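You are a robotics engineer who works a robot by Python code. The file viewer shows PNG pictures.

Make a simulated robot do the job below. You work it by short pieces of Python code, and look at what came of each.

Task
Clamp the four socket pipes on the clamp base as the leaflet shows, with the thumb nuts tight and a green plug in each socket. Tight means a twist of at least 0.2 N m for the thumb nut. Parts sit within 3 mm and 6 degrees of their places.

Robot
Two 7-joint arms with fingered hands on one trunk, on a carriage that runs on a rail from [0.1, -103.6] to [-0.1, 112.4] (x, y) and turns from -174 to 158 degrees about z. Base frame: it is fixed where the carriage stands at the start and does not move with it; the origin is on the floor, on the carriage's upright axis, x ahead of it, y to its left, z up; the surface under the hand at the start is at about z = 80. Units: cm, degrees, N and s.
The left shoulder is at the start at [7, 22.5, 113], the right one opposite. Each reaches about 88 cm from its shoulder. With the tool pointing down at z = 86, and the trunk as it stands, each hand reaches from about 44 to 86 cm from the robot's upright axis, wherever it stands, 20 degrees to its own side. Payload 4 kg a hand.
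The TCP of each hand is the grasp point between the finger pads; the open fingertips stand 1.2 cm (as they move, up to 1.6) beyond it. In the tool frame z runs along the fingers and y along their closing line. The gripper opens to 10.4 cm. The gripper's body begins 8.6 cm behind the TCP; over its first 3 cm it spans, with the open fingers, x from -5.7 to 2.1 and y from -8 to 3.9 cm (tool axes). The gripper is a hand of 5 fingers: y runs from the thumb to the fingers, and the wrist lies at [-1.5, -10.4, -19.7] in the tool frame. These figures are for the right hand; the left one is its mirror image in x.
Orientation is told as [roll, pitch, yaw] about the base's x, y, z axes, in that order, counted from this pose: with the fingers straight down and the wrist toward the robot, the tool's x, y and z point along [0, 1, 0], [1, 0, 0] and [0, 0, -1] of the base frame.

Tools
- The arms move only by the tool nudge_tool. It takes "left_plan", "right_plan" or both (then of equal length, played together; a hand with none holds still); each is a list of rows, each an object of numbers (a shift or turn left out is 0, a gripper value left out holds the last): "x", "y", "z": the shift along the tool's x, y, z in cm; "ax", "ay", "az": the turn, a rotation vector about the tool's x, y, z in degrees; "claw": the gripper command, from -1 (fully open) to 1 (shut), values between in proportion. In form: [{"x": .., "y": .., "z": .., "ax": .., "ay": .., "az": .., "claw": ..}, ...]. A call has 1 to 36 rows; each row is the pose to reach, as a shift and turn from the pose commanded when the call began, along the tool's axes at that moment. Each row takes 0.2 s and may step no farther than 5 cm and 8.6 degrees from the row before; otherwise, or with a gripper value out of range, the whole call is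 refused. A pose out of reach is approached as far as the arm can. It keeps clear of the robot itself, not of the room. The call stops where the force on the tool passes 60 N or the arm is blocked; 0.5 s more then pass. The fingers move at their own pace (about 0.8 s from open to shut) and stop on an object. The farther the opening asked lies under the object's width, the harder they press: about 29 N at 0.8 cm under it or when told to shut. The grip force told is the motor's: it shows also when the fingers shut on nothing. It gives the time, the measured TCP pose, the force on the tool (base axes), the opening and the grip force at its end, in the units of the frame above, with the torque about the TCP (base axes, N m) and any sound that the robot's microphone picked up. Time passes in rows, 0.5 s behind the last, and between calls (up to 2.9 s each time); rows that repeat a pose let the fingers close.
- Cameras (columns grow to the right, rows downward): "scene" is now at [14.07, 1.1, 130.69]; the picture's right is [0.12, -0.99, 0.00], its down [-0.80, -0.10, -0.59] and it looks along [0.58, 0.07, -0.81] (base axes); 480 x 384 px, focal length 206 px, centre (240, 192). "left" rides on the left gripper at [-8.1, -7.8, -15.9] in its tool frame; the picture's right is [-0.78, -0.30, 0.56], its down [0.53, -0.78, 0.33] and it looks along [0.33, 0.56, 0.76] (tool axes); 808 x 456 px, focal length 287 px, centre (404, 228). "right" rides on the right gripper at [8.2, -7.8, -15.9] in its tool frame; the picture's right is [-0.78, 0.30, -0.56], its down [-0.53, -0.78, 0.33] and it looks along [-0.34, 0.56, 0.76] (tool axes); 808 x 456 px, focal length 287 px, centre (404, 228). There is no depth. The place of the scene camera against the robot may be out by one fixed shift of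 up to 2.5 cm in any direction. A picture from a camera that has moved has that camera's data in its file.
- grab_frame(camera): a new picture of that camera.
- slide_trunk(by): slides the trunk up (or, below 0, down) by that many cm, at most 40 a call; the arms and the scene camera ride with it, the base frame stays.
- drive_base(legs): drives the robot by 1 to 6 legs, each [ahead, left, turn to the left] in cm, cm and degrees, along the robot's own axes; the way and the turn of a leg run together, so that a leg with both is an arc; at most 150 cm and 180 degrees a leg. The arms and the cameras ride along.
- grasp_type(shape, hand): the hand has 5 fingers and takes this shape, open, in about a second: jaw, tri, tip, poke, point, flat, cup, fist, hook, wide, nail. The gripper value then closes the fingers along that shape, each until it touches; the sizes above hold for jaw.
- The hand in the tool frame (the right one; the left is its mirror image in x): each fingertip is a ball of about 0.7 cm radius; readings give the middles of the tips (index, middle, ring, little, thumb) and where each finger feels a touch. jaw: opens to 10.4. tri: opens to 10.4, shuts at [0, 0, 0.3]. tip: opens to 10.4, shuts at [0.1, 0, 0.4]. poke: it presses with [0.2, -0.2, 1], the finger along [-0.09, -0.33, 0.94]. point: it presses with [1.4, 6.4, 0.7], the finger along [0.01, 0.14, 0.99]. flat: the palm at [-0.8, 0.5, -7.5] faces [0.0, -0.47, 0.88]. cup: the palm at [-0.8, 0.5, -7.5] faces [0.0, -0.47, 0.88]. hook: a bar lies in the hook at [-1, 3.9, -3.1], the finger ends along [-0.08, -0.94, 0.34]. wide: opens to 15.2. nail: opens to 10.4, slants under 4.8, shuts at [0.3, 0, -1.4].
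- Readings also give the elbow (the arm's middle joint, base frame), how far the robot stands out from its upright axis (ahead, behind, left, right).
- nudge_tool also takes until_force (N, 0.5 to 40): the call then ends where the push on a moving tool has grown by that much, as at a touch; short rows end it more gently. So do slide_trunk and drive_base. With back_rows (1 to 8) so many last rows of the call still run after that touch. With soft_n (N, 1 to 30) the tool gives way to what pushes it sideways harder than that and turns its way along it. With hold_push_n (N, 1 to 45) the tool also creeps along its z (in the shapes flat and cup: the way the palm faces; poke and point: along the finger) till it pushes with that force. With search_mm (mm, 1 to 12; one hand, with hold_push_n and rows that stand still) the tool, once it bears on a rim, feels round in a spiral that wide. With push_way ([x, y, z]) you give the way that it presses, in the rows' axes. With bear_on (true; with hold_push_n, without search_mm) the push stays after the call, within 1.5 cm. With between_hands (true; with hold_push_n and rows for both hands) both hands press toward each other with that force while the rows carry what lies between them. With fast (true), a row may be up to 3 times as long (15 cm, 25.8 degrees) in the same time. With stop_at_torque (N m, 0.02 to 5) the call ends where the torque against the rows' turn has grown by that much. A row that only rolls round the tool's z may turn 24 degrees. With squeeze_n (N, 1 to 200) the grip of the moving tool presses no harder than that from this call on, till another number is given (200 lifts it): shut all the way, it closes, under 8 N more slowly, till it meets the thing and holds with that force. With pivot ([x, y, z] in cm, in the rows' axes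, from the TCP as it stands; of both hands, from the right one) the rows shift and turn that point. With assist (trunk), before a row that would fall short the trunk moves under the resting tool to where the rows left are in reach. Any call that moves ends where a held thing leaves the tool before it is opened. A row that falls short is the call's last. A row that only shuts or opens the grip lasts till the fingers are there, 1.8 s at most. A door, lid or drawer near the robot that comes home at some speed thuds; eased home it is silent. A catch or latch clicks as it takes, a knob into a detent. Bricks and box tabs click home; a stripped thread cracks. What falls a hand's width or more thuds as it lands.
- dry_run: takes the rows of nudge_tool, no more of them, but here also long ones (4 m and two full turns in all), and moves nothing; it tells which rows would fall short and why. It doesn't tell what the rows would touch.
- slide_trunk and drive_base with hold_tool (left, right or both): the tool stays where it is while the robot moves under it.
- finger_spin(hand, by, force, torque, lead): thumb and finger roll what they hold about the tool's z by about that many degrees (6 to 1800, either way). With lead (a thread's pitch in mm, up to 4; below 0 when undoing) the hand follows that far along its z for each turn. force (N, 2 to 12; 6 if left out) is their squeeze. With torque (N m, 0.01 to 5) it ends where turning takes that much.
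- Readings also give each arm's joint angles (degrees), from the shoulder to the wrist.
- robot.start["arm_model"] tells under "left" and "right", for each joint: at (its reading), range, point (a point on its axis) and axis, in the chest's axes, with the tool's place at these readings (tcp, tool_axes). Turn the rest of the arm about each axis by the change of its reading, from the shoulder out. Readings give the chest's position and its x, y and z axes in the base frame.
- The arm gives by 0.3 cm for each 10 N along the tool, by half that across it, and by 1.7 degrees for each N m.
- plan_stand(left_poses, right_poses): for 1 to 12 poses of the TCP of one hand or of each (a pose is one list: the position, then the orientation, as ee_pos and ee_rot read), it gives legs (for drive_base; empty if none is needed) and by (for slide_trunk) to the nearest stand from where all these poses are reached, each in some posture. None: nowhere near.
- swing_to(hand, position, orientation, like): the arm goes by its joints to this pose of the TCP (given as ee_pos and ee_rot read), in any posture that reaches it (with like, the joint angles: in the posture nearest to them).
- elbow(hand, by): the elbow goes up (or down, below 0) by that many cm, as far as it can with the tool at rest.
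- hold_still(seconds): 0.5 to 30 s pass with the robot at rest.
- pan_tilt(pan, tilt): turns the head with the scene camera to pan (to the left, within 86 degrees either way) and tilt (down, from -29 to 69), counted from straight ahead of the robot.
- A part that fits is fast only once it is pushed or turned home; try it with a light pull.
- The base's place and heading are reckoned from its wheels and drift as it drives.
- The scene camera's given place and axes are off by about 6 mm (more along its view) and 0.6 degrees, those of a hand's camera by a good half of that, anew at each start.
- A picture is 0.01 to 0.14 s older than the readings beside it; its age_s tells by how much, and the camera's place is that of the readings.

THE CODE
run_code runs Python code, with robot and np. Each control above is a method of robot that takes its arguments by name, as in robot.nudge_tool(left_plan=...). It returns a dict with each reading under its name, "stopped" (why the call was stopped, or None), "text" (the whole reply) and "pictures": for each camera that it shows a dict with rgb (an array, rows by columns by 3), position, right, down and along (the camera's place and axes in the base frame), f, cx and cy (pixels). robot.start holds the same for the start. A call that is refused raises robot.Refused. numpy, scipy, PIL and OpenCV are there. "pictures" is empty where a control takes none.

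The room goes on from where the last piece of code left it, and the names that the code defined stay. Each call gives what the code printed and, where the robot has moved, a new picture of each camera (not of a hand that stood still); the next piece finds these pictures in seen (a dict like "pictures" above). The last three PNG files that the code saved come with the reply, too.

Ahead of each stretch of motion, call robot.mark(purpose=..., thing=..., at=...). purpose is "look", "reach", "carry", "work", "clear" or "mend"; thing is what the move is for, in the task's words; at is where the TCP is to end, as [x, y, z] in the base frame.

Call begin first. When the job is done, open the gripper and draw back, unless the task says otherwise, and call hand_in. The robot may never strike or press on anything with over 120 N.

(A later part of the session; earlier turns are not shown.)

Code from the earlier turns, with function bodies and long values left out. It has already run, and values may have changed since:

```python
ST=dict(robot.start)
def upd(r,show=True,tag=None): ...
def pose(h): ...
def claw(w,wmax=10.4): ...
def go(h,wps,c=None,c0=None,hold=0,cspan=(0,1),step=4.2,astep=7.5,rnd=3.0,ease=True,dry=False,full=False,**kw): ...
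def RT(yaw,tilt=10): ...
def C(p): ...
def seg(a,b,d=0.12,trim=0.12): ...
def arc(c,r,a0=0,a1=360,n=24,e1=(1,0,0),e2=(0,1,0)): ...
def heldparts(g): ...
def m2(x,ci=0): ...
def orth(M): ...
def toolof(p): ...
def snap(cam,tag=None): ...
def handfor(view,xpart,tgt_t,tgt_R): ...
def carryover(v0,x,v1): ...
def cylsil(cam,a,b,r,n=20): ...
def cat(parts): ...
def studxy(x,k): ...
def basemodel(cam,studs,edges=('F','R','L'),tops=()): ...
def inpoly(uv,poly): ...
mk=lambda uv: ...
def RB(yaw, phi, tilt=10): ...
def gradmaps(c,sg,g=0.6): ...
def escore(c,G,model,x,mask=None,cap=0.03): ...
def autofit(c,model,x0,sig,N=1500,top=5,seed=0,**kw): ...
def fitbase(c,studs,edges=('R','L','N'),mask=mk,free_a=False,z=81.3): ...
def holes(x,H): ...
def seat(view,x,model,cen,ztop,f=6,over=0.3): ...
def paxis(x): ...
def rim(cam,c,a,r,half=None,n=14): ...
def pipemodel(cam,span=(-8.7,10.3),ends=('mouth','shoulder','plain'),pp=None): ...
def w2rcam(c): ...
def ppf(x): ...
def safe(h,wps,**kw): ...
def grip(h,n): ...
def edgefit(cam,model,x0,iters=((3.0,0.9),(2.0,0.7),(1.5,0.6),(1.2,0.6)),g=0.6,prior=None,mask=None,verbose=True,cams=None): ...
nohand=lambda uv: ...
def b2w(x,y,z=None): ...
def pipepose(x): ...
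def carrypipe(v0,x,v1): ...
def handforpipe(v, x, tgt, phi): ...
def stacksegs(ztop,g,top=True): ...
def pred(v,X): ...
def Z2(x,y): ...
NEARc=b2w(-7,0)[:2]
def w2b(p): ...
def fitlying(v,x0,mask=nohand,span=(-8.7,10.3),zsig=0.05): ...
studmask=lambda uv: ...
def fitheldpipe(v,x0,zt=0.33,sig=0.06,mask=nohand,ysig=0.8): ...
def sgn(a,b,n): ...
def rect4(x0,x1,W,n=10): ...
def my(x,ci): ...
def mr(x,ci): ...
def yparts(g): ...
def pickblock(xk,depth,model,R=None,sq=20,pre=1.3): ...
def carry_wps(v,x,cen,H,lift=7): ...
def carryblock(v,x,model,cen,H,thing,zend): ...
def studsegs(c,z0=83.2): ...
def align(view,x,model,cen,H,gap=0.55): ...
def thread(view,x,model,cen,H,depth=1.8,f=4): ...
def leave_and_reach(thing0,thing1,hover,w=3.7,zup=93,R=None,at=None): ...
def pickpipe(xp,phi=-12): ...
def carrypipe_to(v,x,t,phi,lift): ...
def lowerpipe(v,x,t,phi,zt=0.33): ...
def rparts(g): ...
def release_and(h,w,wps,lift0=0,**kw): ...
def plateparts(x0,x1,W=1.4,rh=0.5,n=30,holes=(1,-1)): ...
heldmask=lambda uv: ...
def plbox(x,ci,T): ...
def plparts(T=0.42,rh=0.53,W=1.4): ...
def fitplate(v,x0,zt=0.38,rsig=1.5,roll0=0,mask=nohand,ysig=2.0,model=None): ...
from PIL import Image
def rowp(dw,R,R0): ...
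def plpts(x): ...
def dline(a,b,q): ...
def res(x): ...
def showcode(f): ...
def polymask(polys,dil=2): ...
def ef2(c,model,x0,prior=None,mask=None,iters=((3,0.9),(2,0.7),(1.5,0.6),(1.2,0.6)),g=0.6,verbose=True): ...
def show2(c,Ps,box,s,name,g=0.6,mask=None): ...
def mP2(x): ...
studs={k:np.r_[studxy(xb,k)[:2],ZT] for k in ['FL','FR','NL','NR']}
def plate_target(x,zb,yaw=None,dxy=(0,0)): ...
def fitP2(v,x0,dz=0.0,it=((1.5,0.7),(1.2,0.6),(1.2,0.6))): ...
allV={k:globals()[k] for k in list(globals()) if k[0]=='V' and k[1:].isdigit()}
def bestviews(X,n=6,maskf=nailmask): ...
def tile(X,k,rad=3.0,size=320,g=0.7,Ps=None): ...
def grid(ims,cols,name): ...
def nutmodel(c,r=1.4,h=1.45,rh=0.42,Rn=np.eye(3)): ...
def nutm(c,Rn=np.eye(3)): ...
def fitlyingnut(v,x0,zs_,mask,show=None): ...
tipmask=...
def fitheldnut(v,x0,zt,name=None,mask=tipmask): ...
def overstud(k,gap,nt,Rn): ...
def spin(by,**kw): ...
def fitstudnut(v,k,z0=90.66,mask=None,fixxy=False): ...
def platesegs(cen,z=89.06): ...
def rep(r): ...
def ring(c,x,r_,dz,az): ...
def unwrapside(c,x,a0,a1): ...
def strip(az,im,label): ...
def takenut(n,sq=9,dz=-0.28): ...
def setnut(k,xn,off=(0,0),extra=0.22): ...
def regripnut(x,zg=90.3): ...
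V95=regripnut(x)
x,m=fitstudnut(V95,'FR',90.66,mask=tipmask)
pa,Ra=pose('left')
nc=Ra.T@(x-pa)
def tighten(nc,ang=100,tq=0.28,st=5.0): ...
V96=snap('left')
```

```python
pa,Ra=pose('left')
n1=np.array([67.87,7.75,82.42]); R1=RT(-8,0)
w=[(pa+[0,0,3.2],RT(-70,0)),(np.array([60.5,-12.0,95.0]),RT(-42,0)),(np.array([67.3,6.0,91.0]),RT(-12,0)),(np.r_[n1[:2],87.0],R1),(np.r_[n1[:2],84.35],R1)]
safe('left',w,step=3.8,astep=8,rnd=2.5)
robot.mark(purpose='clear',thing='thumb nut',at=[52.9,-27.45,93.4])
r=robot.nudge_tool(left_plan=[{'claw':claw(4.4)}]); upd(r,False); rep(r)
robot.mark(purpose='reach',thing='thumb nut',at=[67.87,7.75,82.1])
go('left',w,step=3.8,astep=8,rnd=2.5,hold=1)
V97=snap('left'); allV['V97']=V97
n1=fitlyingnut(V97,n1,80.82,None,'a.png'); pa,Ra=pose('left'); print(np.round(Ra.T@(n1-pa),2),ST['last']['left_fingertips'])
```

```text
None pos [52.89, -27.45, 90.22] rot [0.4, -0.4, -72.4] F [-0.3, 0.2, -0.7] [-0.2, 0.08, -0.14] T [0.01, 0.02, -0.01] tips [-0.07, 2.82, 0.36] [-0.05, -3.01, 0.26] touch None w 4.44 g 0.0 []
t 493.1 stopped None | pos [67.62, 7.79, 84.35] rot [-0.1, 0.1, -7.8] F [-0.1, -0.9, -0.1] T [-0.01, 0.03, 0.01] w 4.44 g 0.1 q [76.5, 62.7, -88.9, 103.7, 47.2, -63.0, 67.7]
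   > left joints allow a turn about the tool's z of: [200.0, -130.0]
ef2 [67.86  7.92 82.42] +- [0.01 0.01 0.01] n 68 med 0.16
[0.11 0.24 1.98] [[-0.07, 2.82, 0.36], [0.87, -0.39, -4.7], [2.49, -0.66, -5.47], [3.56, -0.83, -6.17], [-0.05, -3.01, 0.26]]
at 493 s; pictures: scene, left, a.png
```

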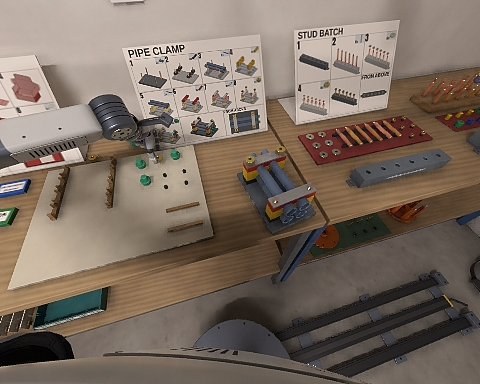

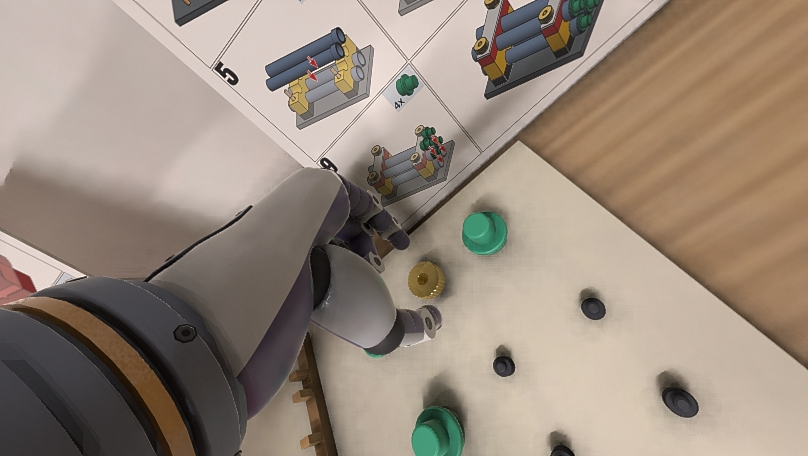

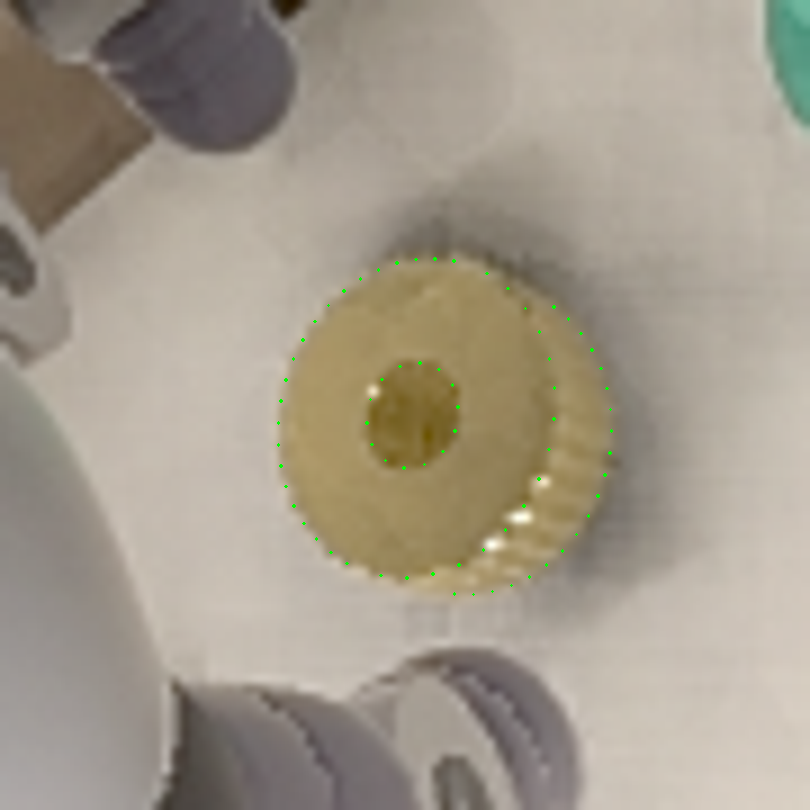

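```python
V98,xn,zt,nt,m=takenut(n1); allV['V98']=V98
show2(C(V98),m(xn)[0],(360,220,470,330),8,'b.png')
assert 1.9<ST['left_width']<2.7 and abs(xn[3])<8 and abs(xn[4])<8
pa,Ra=pose('left')
Rq=RT(-2,0)
tg=overstud('NR',1.7,nt,Rq)
w=[(pa+[0,0,5.5],RT(-8,0)),(np.array([59.0,-5.0,94.5]),RT(-6,0)),(np.array([42.5,-25.5,94.8]),RT(-3,0)),(tg,Rq)]
safe('left',w,step=3.5,rnd=3)
robot.mark(purpose='carry',thing='thumb nut',at=[float(a) for a in overstud('NR',0,nt,Rq)])
go('left',w,step=3.5,rnd=3,hold=1)
V99=snap('left'); pa,Ra=pose('left')
xn,m=fitheldnut(V99,np.r_[pa+Ra@nt,0,0],zt); print('rel stud',np.round(xn[:3]-studs['NR'],2))
show2(C(V99),[m(xn)[0],np.concatenate([arc(studs[k],0.32)[0] for k in studs]),platesegs(NEARc)],(375,225,485,335),11,'a.png')
```

```text
t 494.4 stopped None | pos [67.85, 7.85, 82.08] rot [-0.1, 0.1, -7.8] F [-0.5, 0.3, 0.1] T [0.0, -0.01, 0.04] w 4.45 g 0.0 q [74.1, 61.9, -89.3, 101.9, 45.1, -60.6, 68.7]
   > left_touch: [[-0.29, 3.18, 1.17], -, -, -, -]
   > left joints allow a turn about the tool's z of: [190.0, -130.0]
None pos [67.8, 7.87, 82.07] rot [-0.1, 0.1, -7.8] F [-0.3, 1.1, 0.4] [0.35, -0.05, 1.0] T [0.0, -0.01, -0.03] tips [-0.13, 1.6, 0.43] [-0.1, -1.95, 0.28] touch [[0.03, 1.48, 0.49], None, None, None, [-0.16, -1.42, 0.27]] w 2.31 g 9.0 []
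ef2 [67.9   7.94 82.4  -1.57 -0.35] +- [0.02 0.01 0.03 0.89 1.15] n 50 med 0.25
  in tool [-0.06  0.01 -0.32]
t 500.4 stopped None | pos [39.02, -29.82, 92.64] rot [0.2, 0.0, -2.2] F [-0.2, 0.0, -0.6] T [0.01, -0.01, -0.03] w 2.31 g 8.9 q [93.0, -5.5, -94.3, 94.3, 60.4, -103.8, 117.6]
   > left_touch: [[0.04, 1.35, 0.44], -, -, -, [-0.23, -1.31, 0.3]]
   > left joints allow a turn about the tool's z of: [220.0, -60.0]
ef2 [ 39.09 -29.72  93.05  -0.83   2.05] +- [0.01 0.01 0.02 0.84 1.17] n 48 med 0.17
  in tool [-0.08  0.06 -0.33]
rel stud [ 0.12 -0.13  3.33]
at 500 s; pictures: scene, left, b.png, a.png
```

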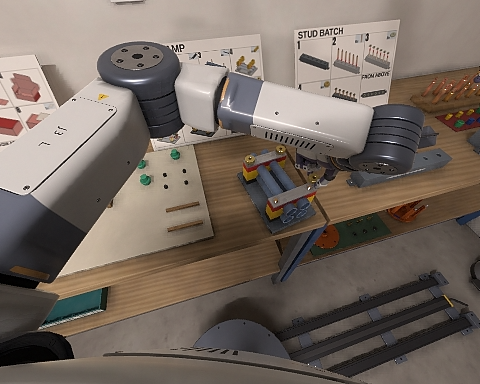

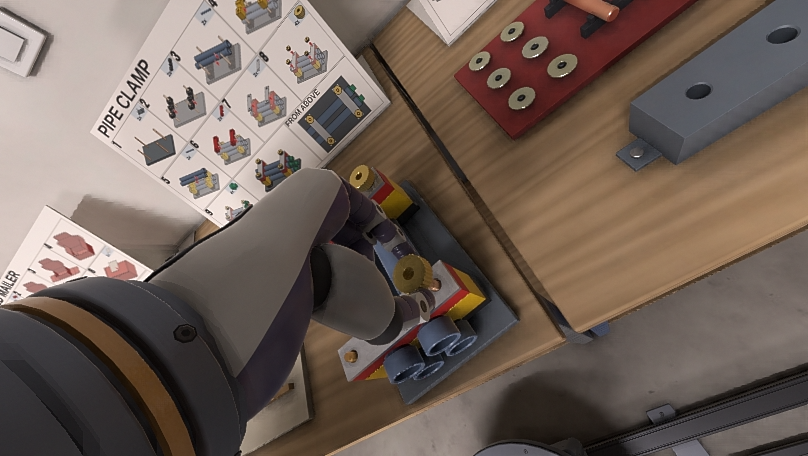

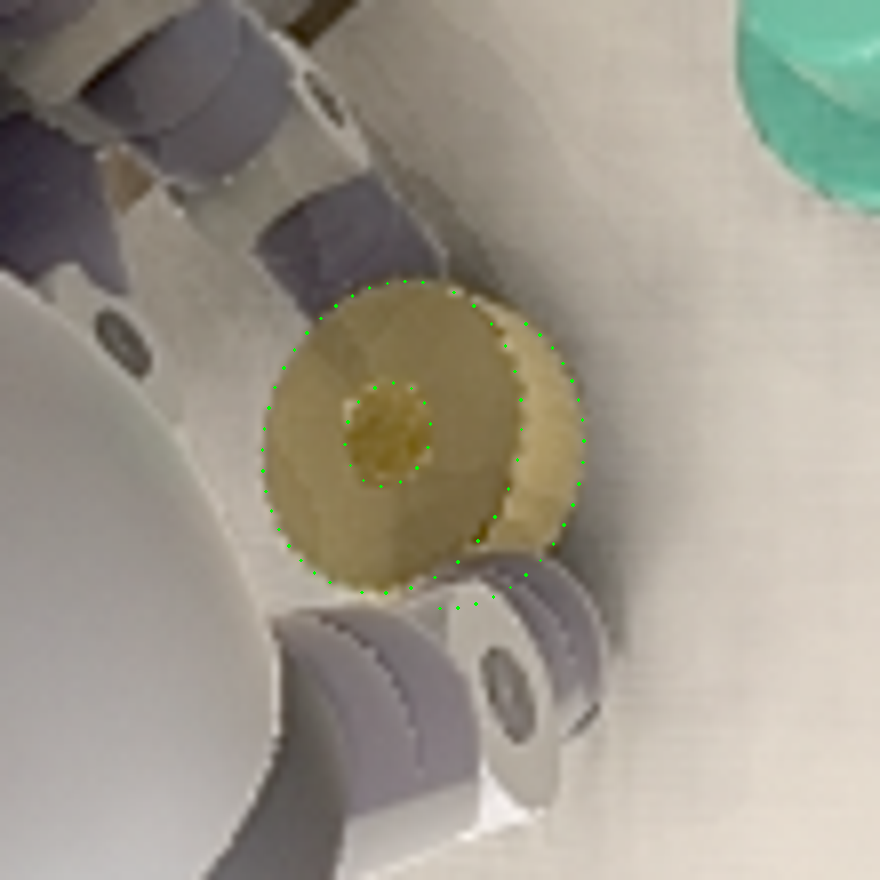

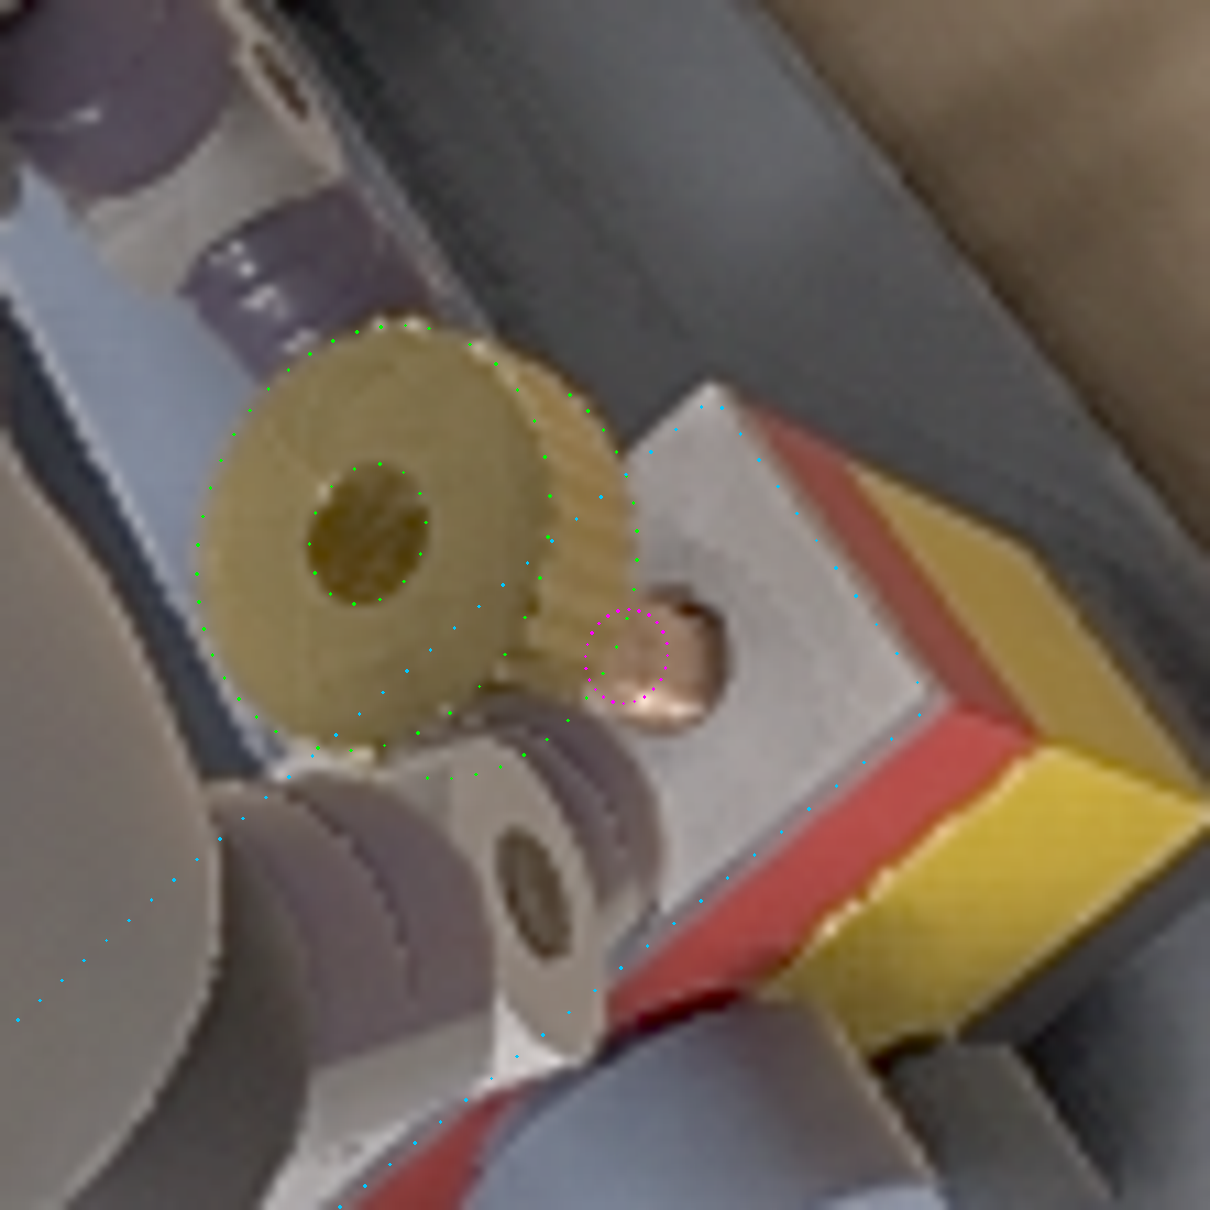

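```python
V100,xn=setnut('NR',xn,off=np.array([0.04,0.0]))
```

```text
stopped in row 7 (left hand): the force on the tool changed by as much as was asked; the commanded pose now lies on the row's line, as far along as the tool got pos [39.1, -29.71, 90.74] rot [0.2, 0.0, -2.2] F [1.1, 0.7, 2.4] None T [0.03, 0.02, 0.01] tips [-0.02, 1.79, 0.39] [-0.09, -1.82, 0.29] touch [[-0.06, 1.33, 0.35], None, None, None, [-0.1, -1.33, 0.17]] w 2.21 g 9.4 []
ef2 [ 39.01 -29.53  91.17  -1.91  -1.03] +- [0.02 0.01 0.03 0.89 1.01] n 50 med 0.18
  in tool [-0.03  0.09 -0.33]
rel stud [0.04 0.06 1.45]
at 503 s; pictures: scene, left, a.png
```

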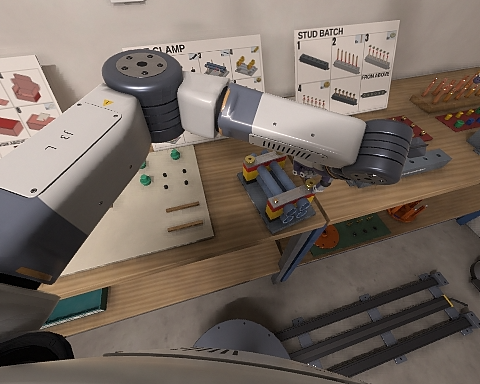

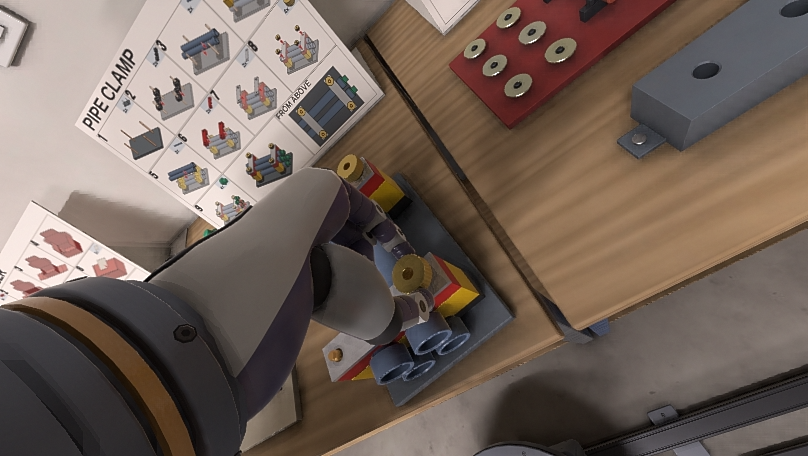

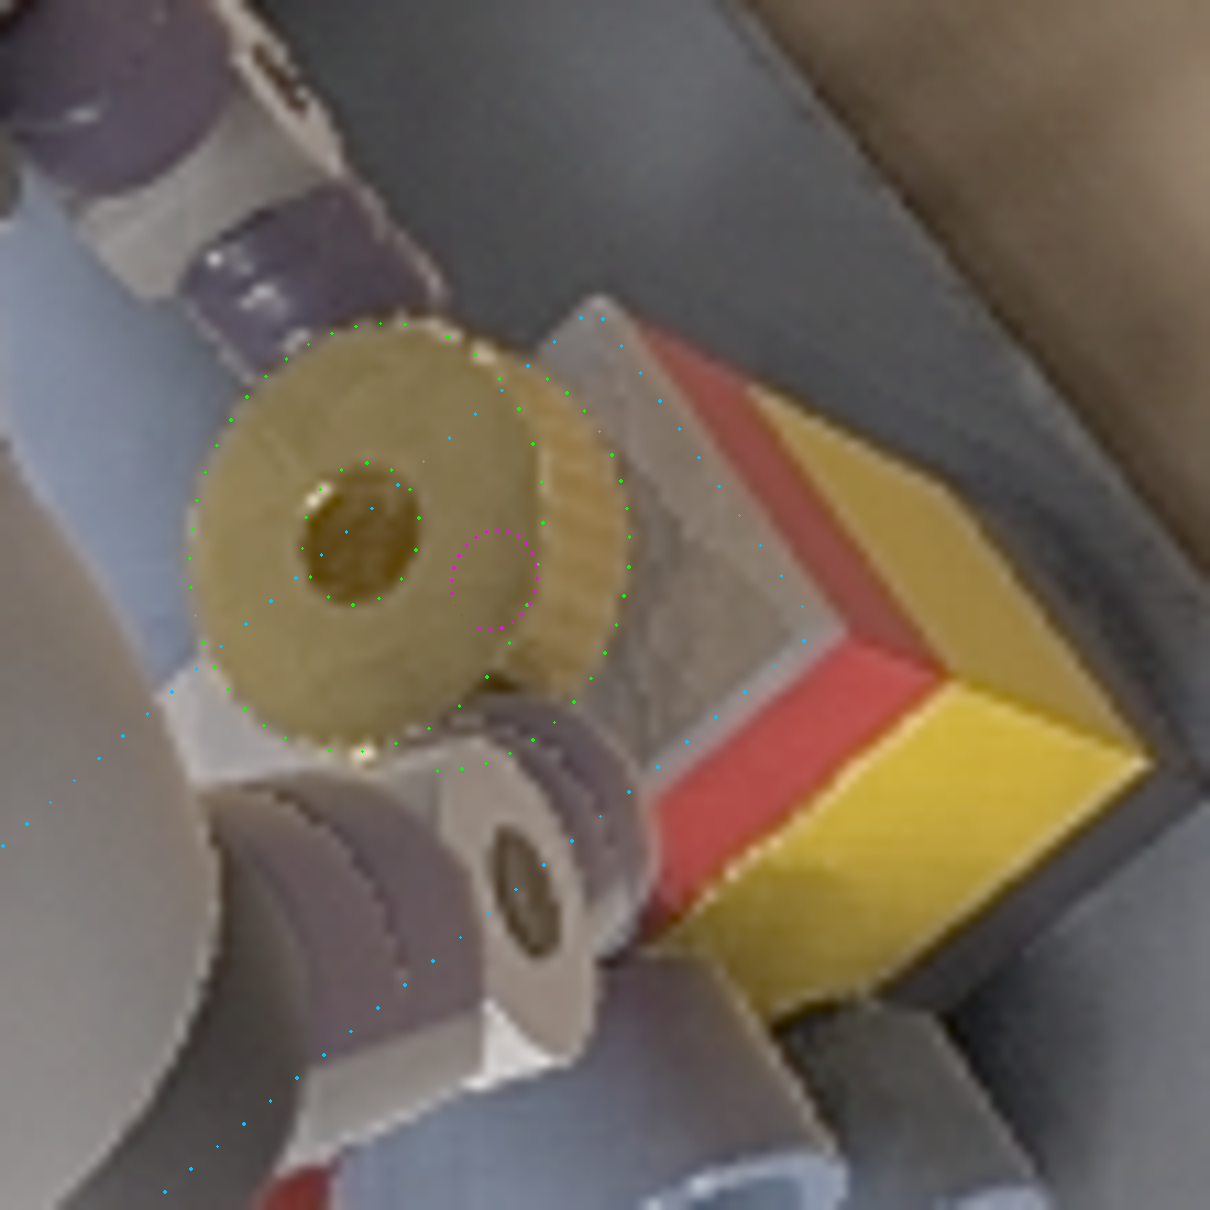

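```python
robot.mark(purpose='work',thing='thumb nut',at=[39.0,-29.6,90.35])
r=spin(1080,lead=1.25,torque=0.08,force=6)
V101=snap('left'); pa,Ra=pose('left'); print(np.round(pa,2))
x,m=fitstudnut(V101,'NR',90.7,mask=tipmask); print(np.round(Ra.T@(x-pa),2), np.round(x-studs['NR'],2))
show2(C(V101),[m(x)[0],np.concatenate([arc(studs[k],0.32)[0] for k in studs]),platesegs(NEARc)],(375,225,485,335),11,'a.png')
```

```text
clock: 559.9
left_ee_pos: [39.03, -29.69, 90.41]
left_ee_rot: [0.2, 0.0, -2.2]
left_wrist_force: [0.3, 0.9, 0.0]
left_ft_torque: [0.02, 0.01, 0.03]
left_width: 2.99
left_grip_force: 0.0
left_fingertips: [[-0.13, 2.2, 0.38], [0.74, -0.28, -5.24], [2.5, -0.61, -5.9], [3.71, -0.73, -6.48], [0.05, -2.29, 0.26]]
fingers rolled: 1078.0
strokes: 29
[ 38.89 -29.66  90.38]
ef2 [ 38.99 -29.74  90.7 ] +- [0.01 0.01 0.01] n 53 med 0.3
[-0.08  0.11 -0.32] [ 0.03 -0.16  0.98]
at 560 s; pictures: scene, left, a.png
```

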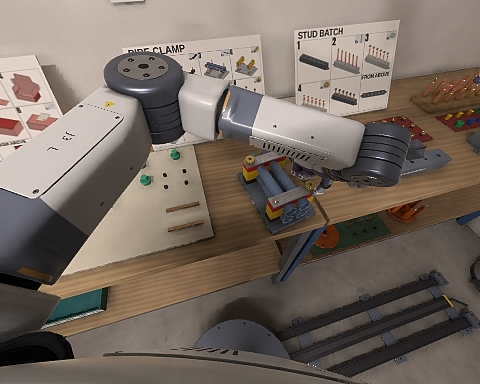

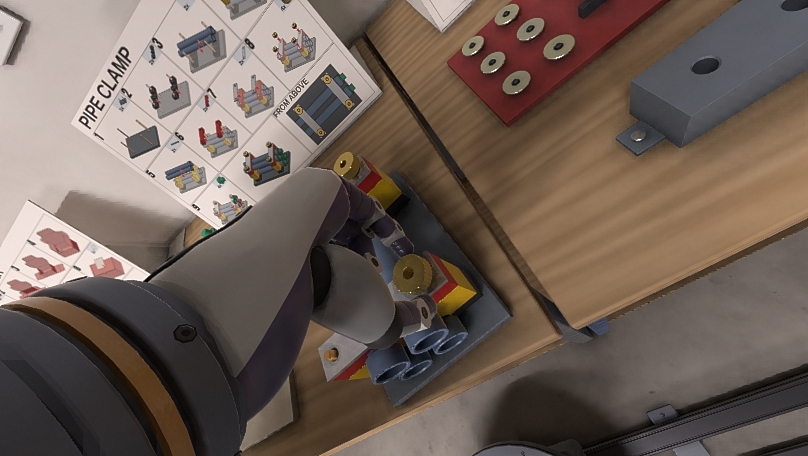

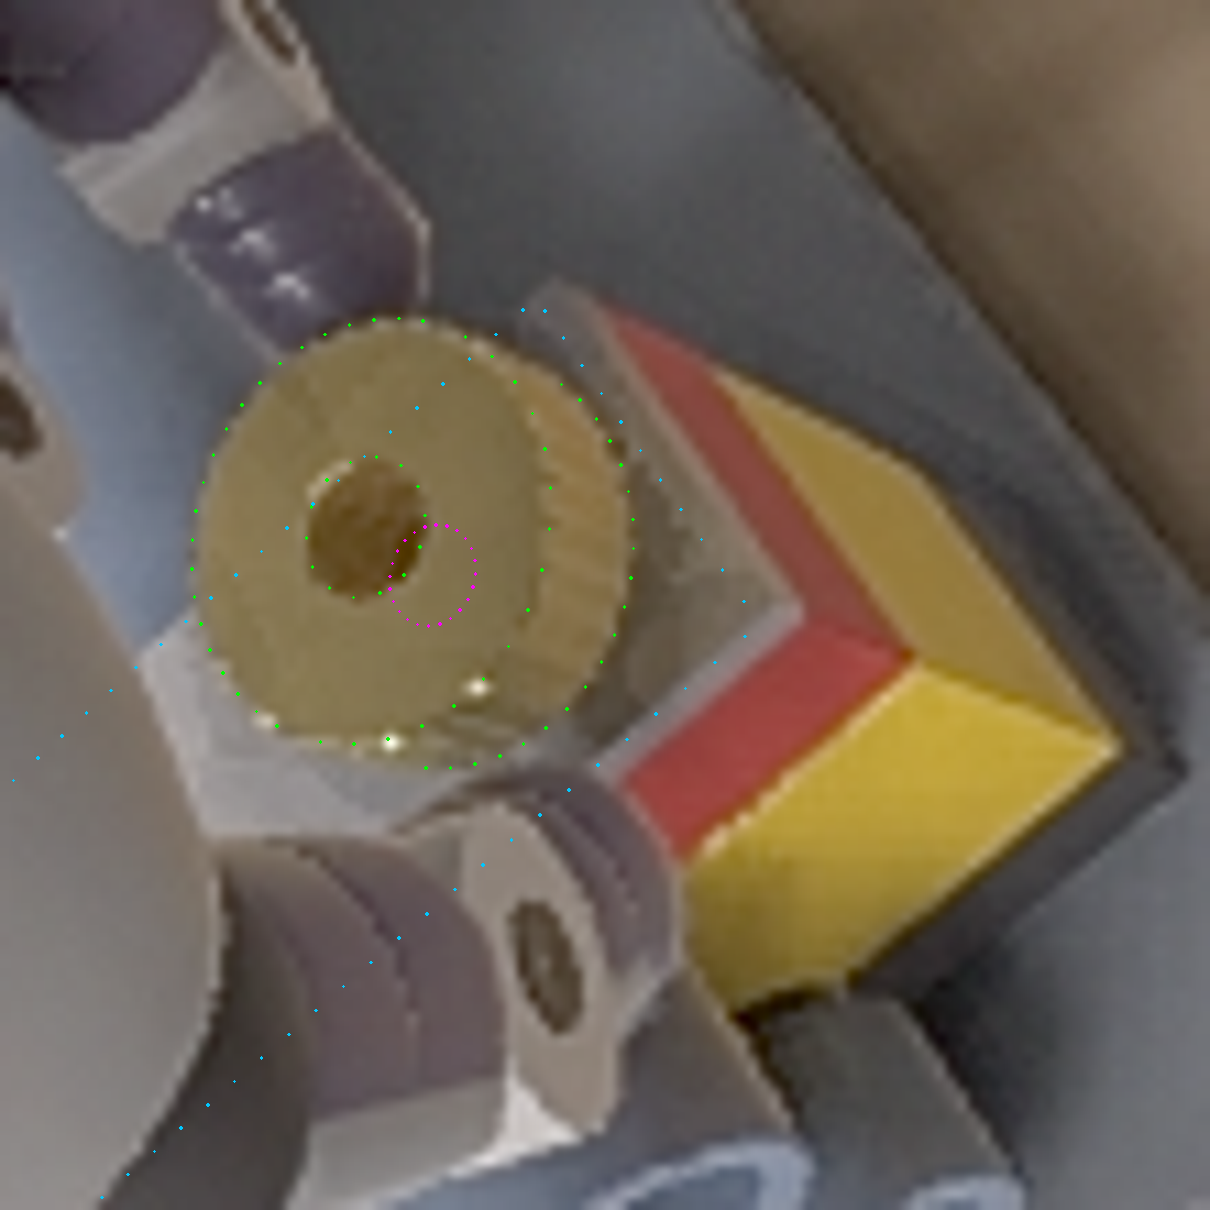

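```python
r=spin(720,lead=1.25,torque=0.08,force=6)
V102=snap('left'); pa,Ra=pose('left'); print(np.round(pa,2))
x,m=fitstudnut(V102,'NR',90.66,mask=tipmask); print(np.round(Ra.T@(x-pa),2), np.round(x-studs['NR'],2))
show2(C(V102),[m(x)[0],np.concatenate([arc(studs[k],0.32)[0] for k in studs]),platesegs(NEARc)],(375,225,485,335),9,'a.png')
```

```text
clock: 571.0
left_ee_pos: [39.05, -29.69, 90.4]
left_ee_rot: [0.2, 0.0, -2.2]
left_wrist_force: [0.6, -0.1, -0.1]
left_mean force: [0.74, 0.44, -0.07]
left_ft_torque: [0.01, 0.04, 0.0]
left_width: 2.9
left_grip_force: 0.1
left_fingertips: [[-0.66, 2.2, 0.5], [0.83, -0.29, -5.06], [2.5, -0.71, -5.83], [3.71, -0.73, -6.48], [0.69, -2.02, 0.21]]
fingers rolled: 148.0
strokes: 4
stopped: the twist at the wrist rose to the torque asked for
[ 38.91 -29.66  90.38]
ef2 [ 38.99 -29.74  90.66] +- [0.01 0.01 0.01] n 53 med 0.31
[-0.08  0.09 -0.28] [ 0.02 -0.16  0.94]
at 571 s; pictures: scene, a.png
```

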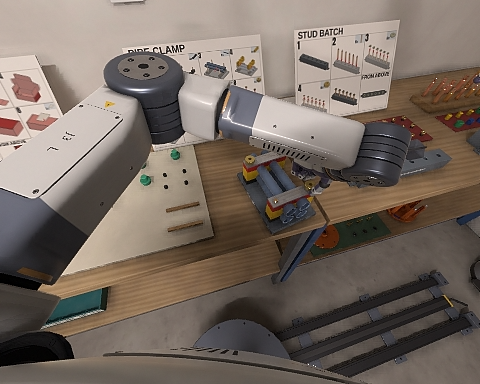

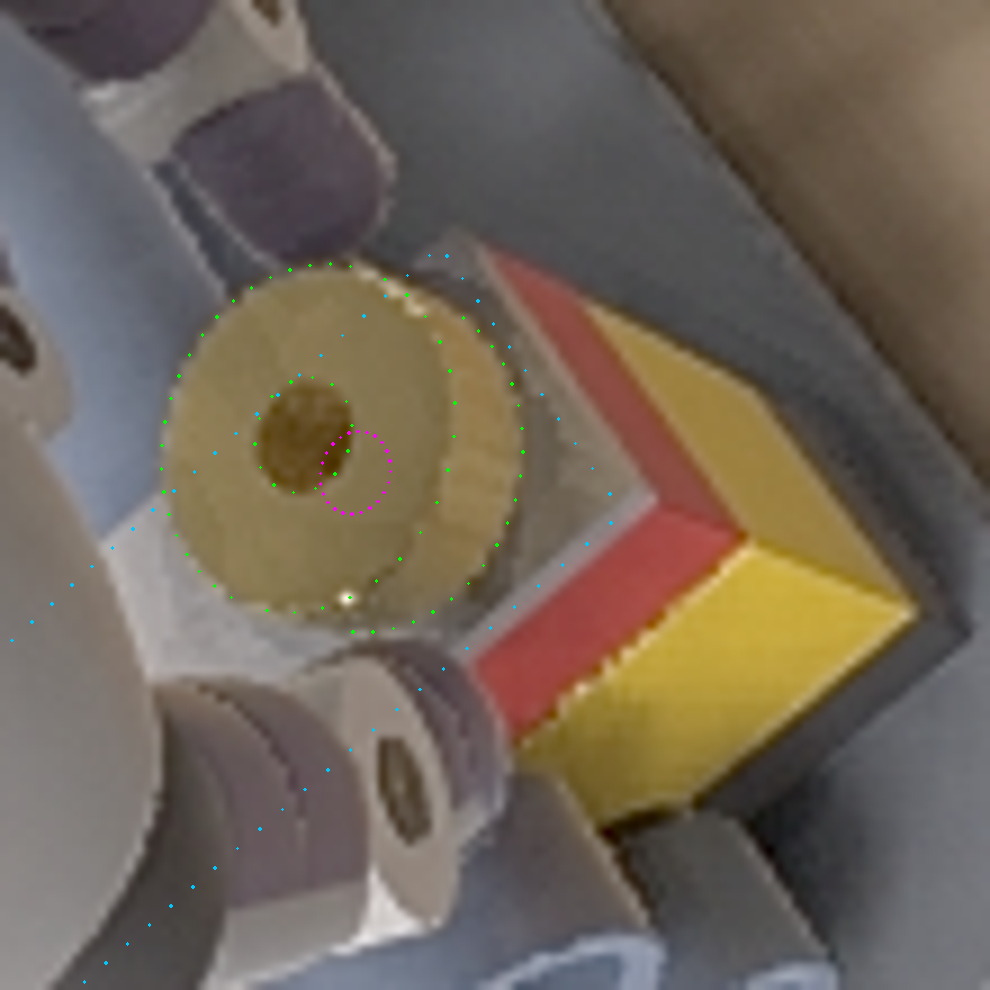

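```python
V103=regripnut(x,zg=90.38)
x,m=fitstudnut(V103,'NR',90.66,mask=tipmask); pa,Ra=pose('left'); nc=Ra.T@(x-pa); print(np.round(nc,2))
assert ST['left_grip_force']>24 and np.linalg.norm(nc[:2])<0.25
r=tighten(nc*0.5,ang=100,tq=0.35)
V104=snap('left'); allV['V104']=V104
show2(C(V104),[],(360,210,490,340),8,'a.png')
```

```text
None pos [38.93, -29.66, 90.22] rot [0.1, 0.0, -2.3] F [-0.2, -2.9, 0.6] [0.15, -0.64, 0.18] T [-0.05, -0.01, -0.05] tips [0.01, 1.67, 0.44] [0.01, -1.91, 0.32] touch [[0.06, 1.32, 0.45], None, None, None, [0.1, -1.45, 0.28]] w 2.0 g 20.4 []
ef2 [ 38.92 -29.67  90.66] +- [0.01 0.01 0.01] n 49 med 0.32
[ 0.05 -0.04 -0.3 ]
Traceback (most recent call last):
  File "code150", line 4, in <module>
    assert ST['left_grip_force']>24 and np.linalg.norm(nc[:2])<0.25
           ^^^^^^^^^^^^^^^^^^^^^^^^^^^^^^^^^^^^^^^^^^^^^^^^^^^^^^^^
AssertionError
at 573 s; pictures: scene, left
```

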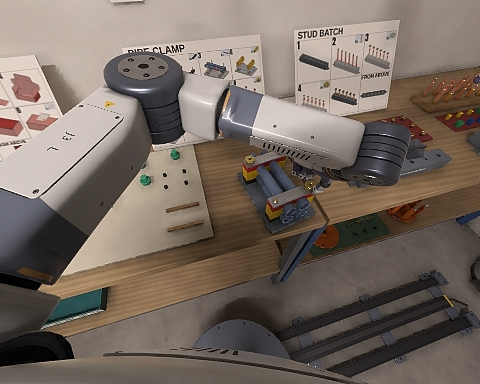

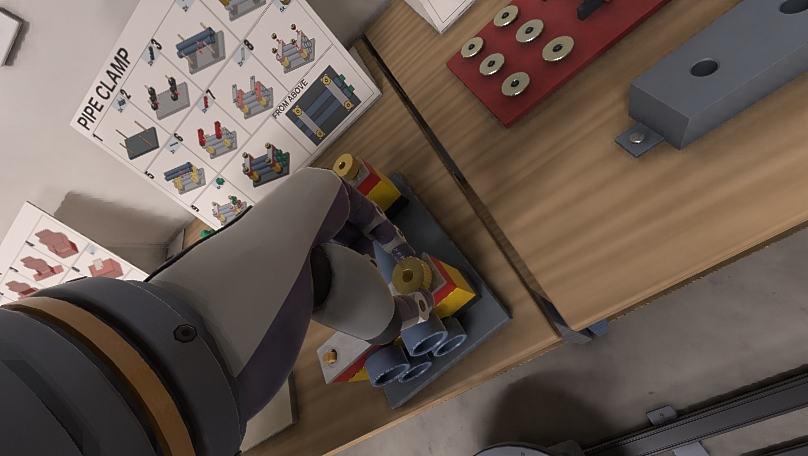

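```python
r=tighten(nc*0.5,ang=100,tq=0.35)
V104=snap('left'); allV['V104']=V104
show2(C(V104),[],(360,210,490,340),8,'a.png')
```

```text
stopped in row 20 (left hand): the torque grew by the amount asked; the commanded pose is now the measured one pos [38.98, -29.57, 90.24] rot [0.3, -0.1, -100.3] F [-0.5, 0.3, -0.1] None T [0.0, 0.0, 0.34] tips [0.01, 1.61, 0.41] [-0.11, -1.84, 0.31] touch [[-0.05, 1.3, 0.44], None, None, None, [-0.06, -1.35, 0.23]] w 1.89 g 29.3 ['stopped in row 20 (left hand): the torque grew by the amount asked; the commanded pose is now the measured one']
at 581 s; pictures: scene, left, a.png
```

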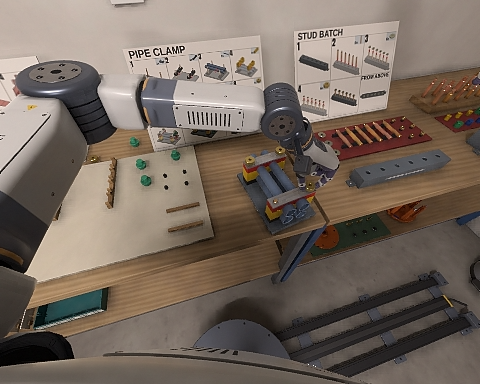

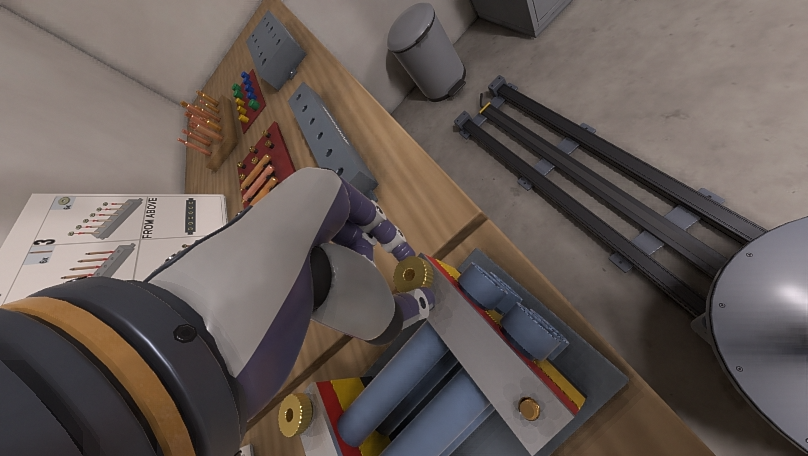

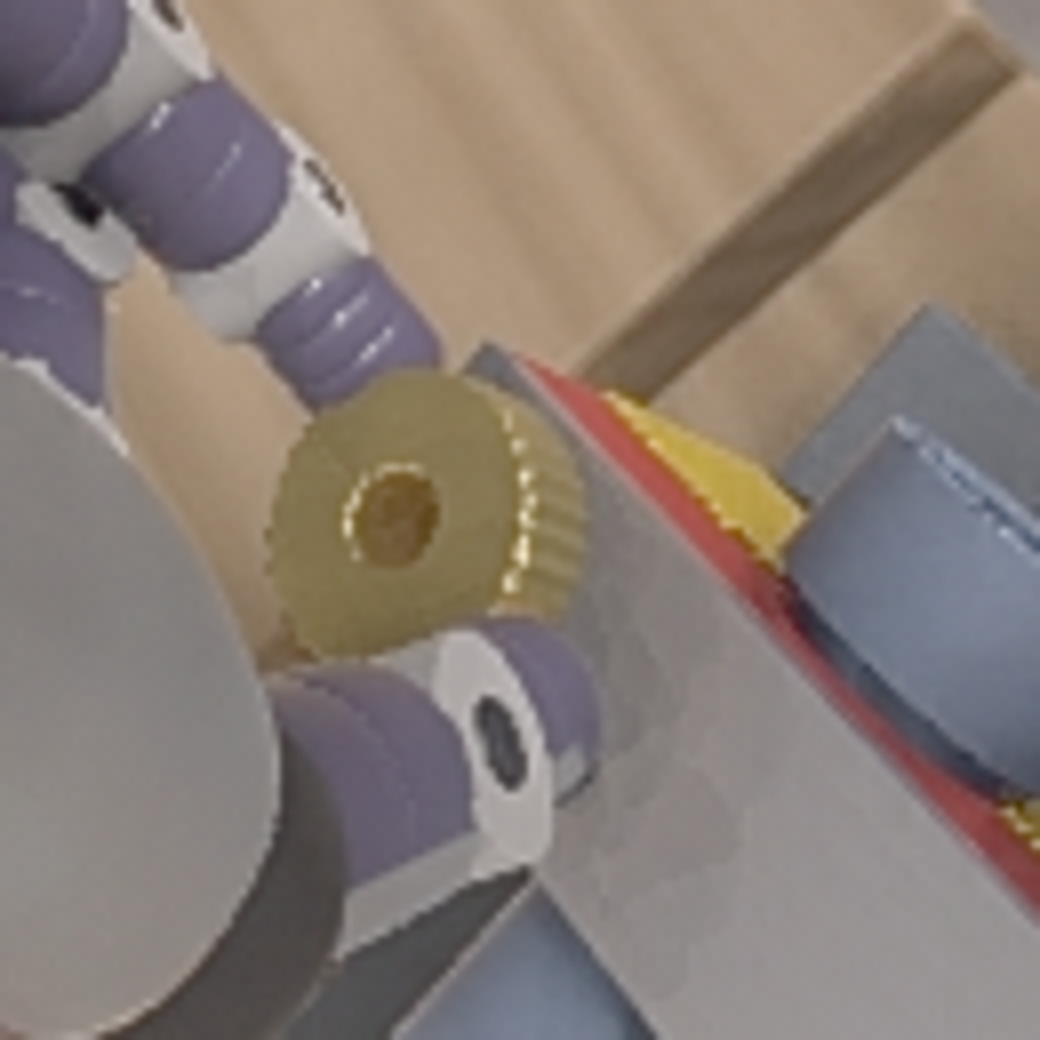

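```python
allV={k:globals()[k] for k in list(globals()) if k[0]=='V' and k[1:].isdigit()}
X=np.array([75,29,81.])
bv=bestviews(X,20); print([(k,round(d)) for d,k,uv in bv])
ims=[tile(X,k,rad=14,size=620,g=0.8,Ps=[np.array([[75,28.96,81.63]]),seg([73.6,31.5,80.03],[73.6,45,80.03],1)[0],seg([72.7,10,80.82],[72.7,41.9,80.82],1)[0]]) for d,k,uv in bv[:6]]
grid(ims,3,'a.png')
S105=snap('scene')
Image.fromarray(S105['rgb']).crop((0,60,200,260)).resize((1200,1200),Image.LANCZOS).save('b.png')
```

```text
[('V42', 28), ('V37', 31), ('V24', 32), ('V18', 35), ('V23', 35), ('V17', 36), ('V75', 52), ('V4', 53), ('V73', 54), ('V74', 54), ('V35', 64), ('V55', 67)]
at 581 s; pictures: a.png, b.png
```

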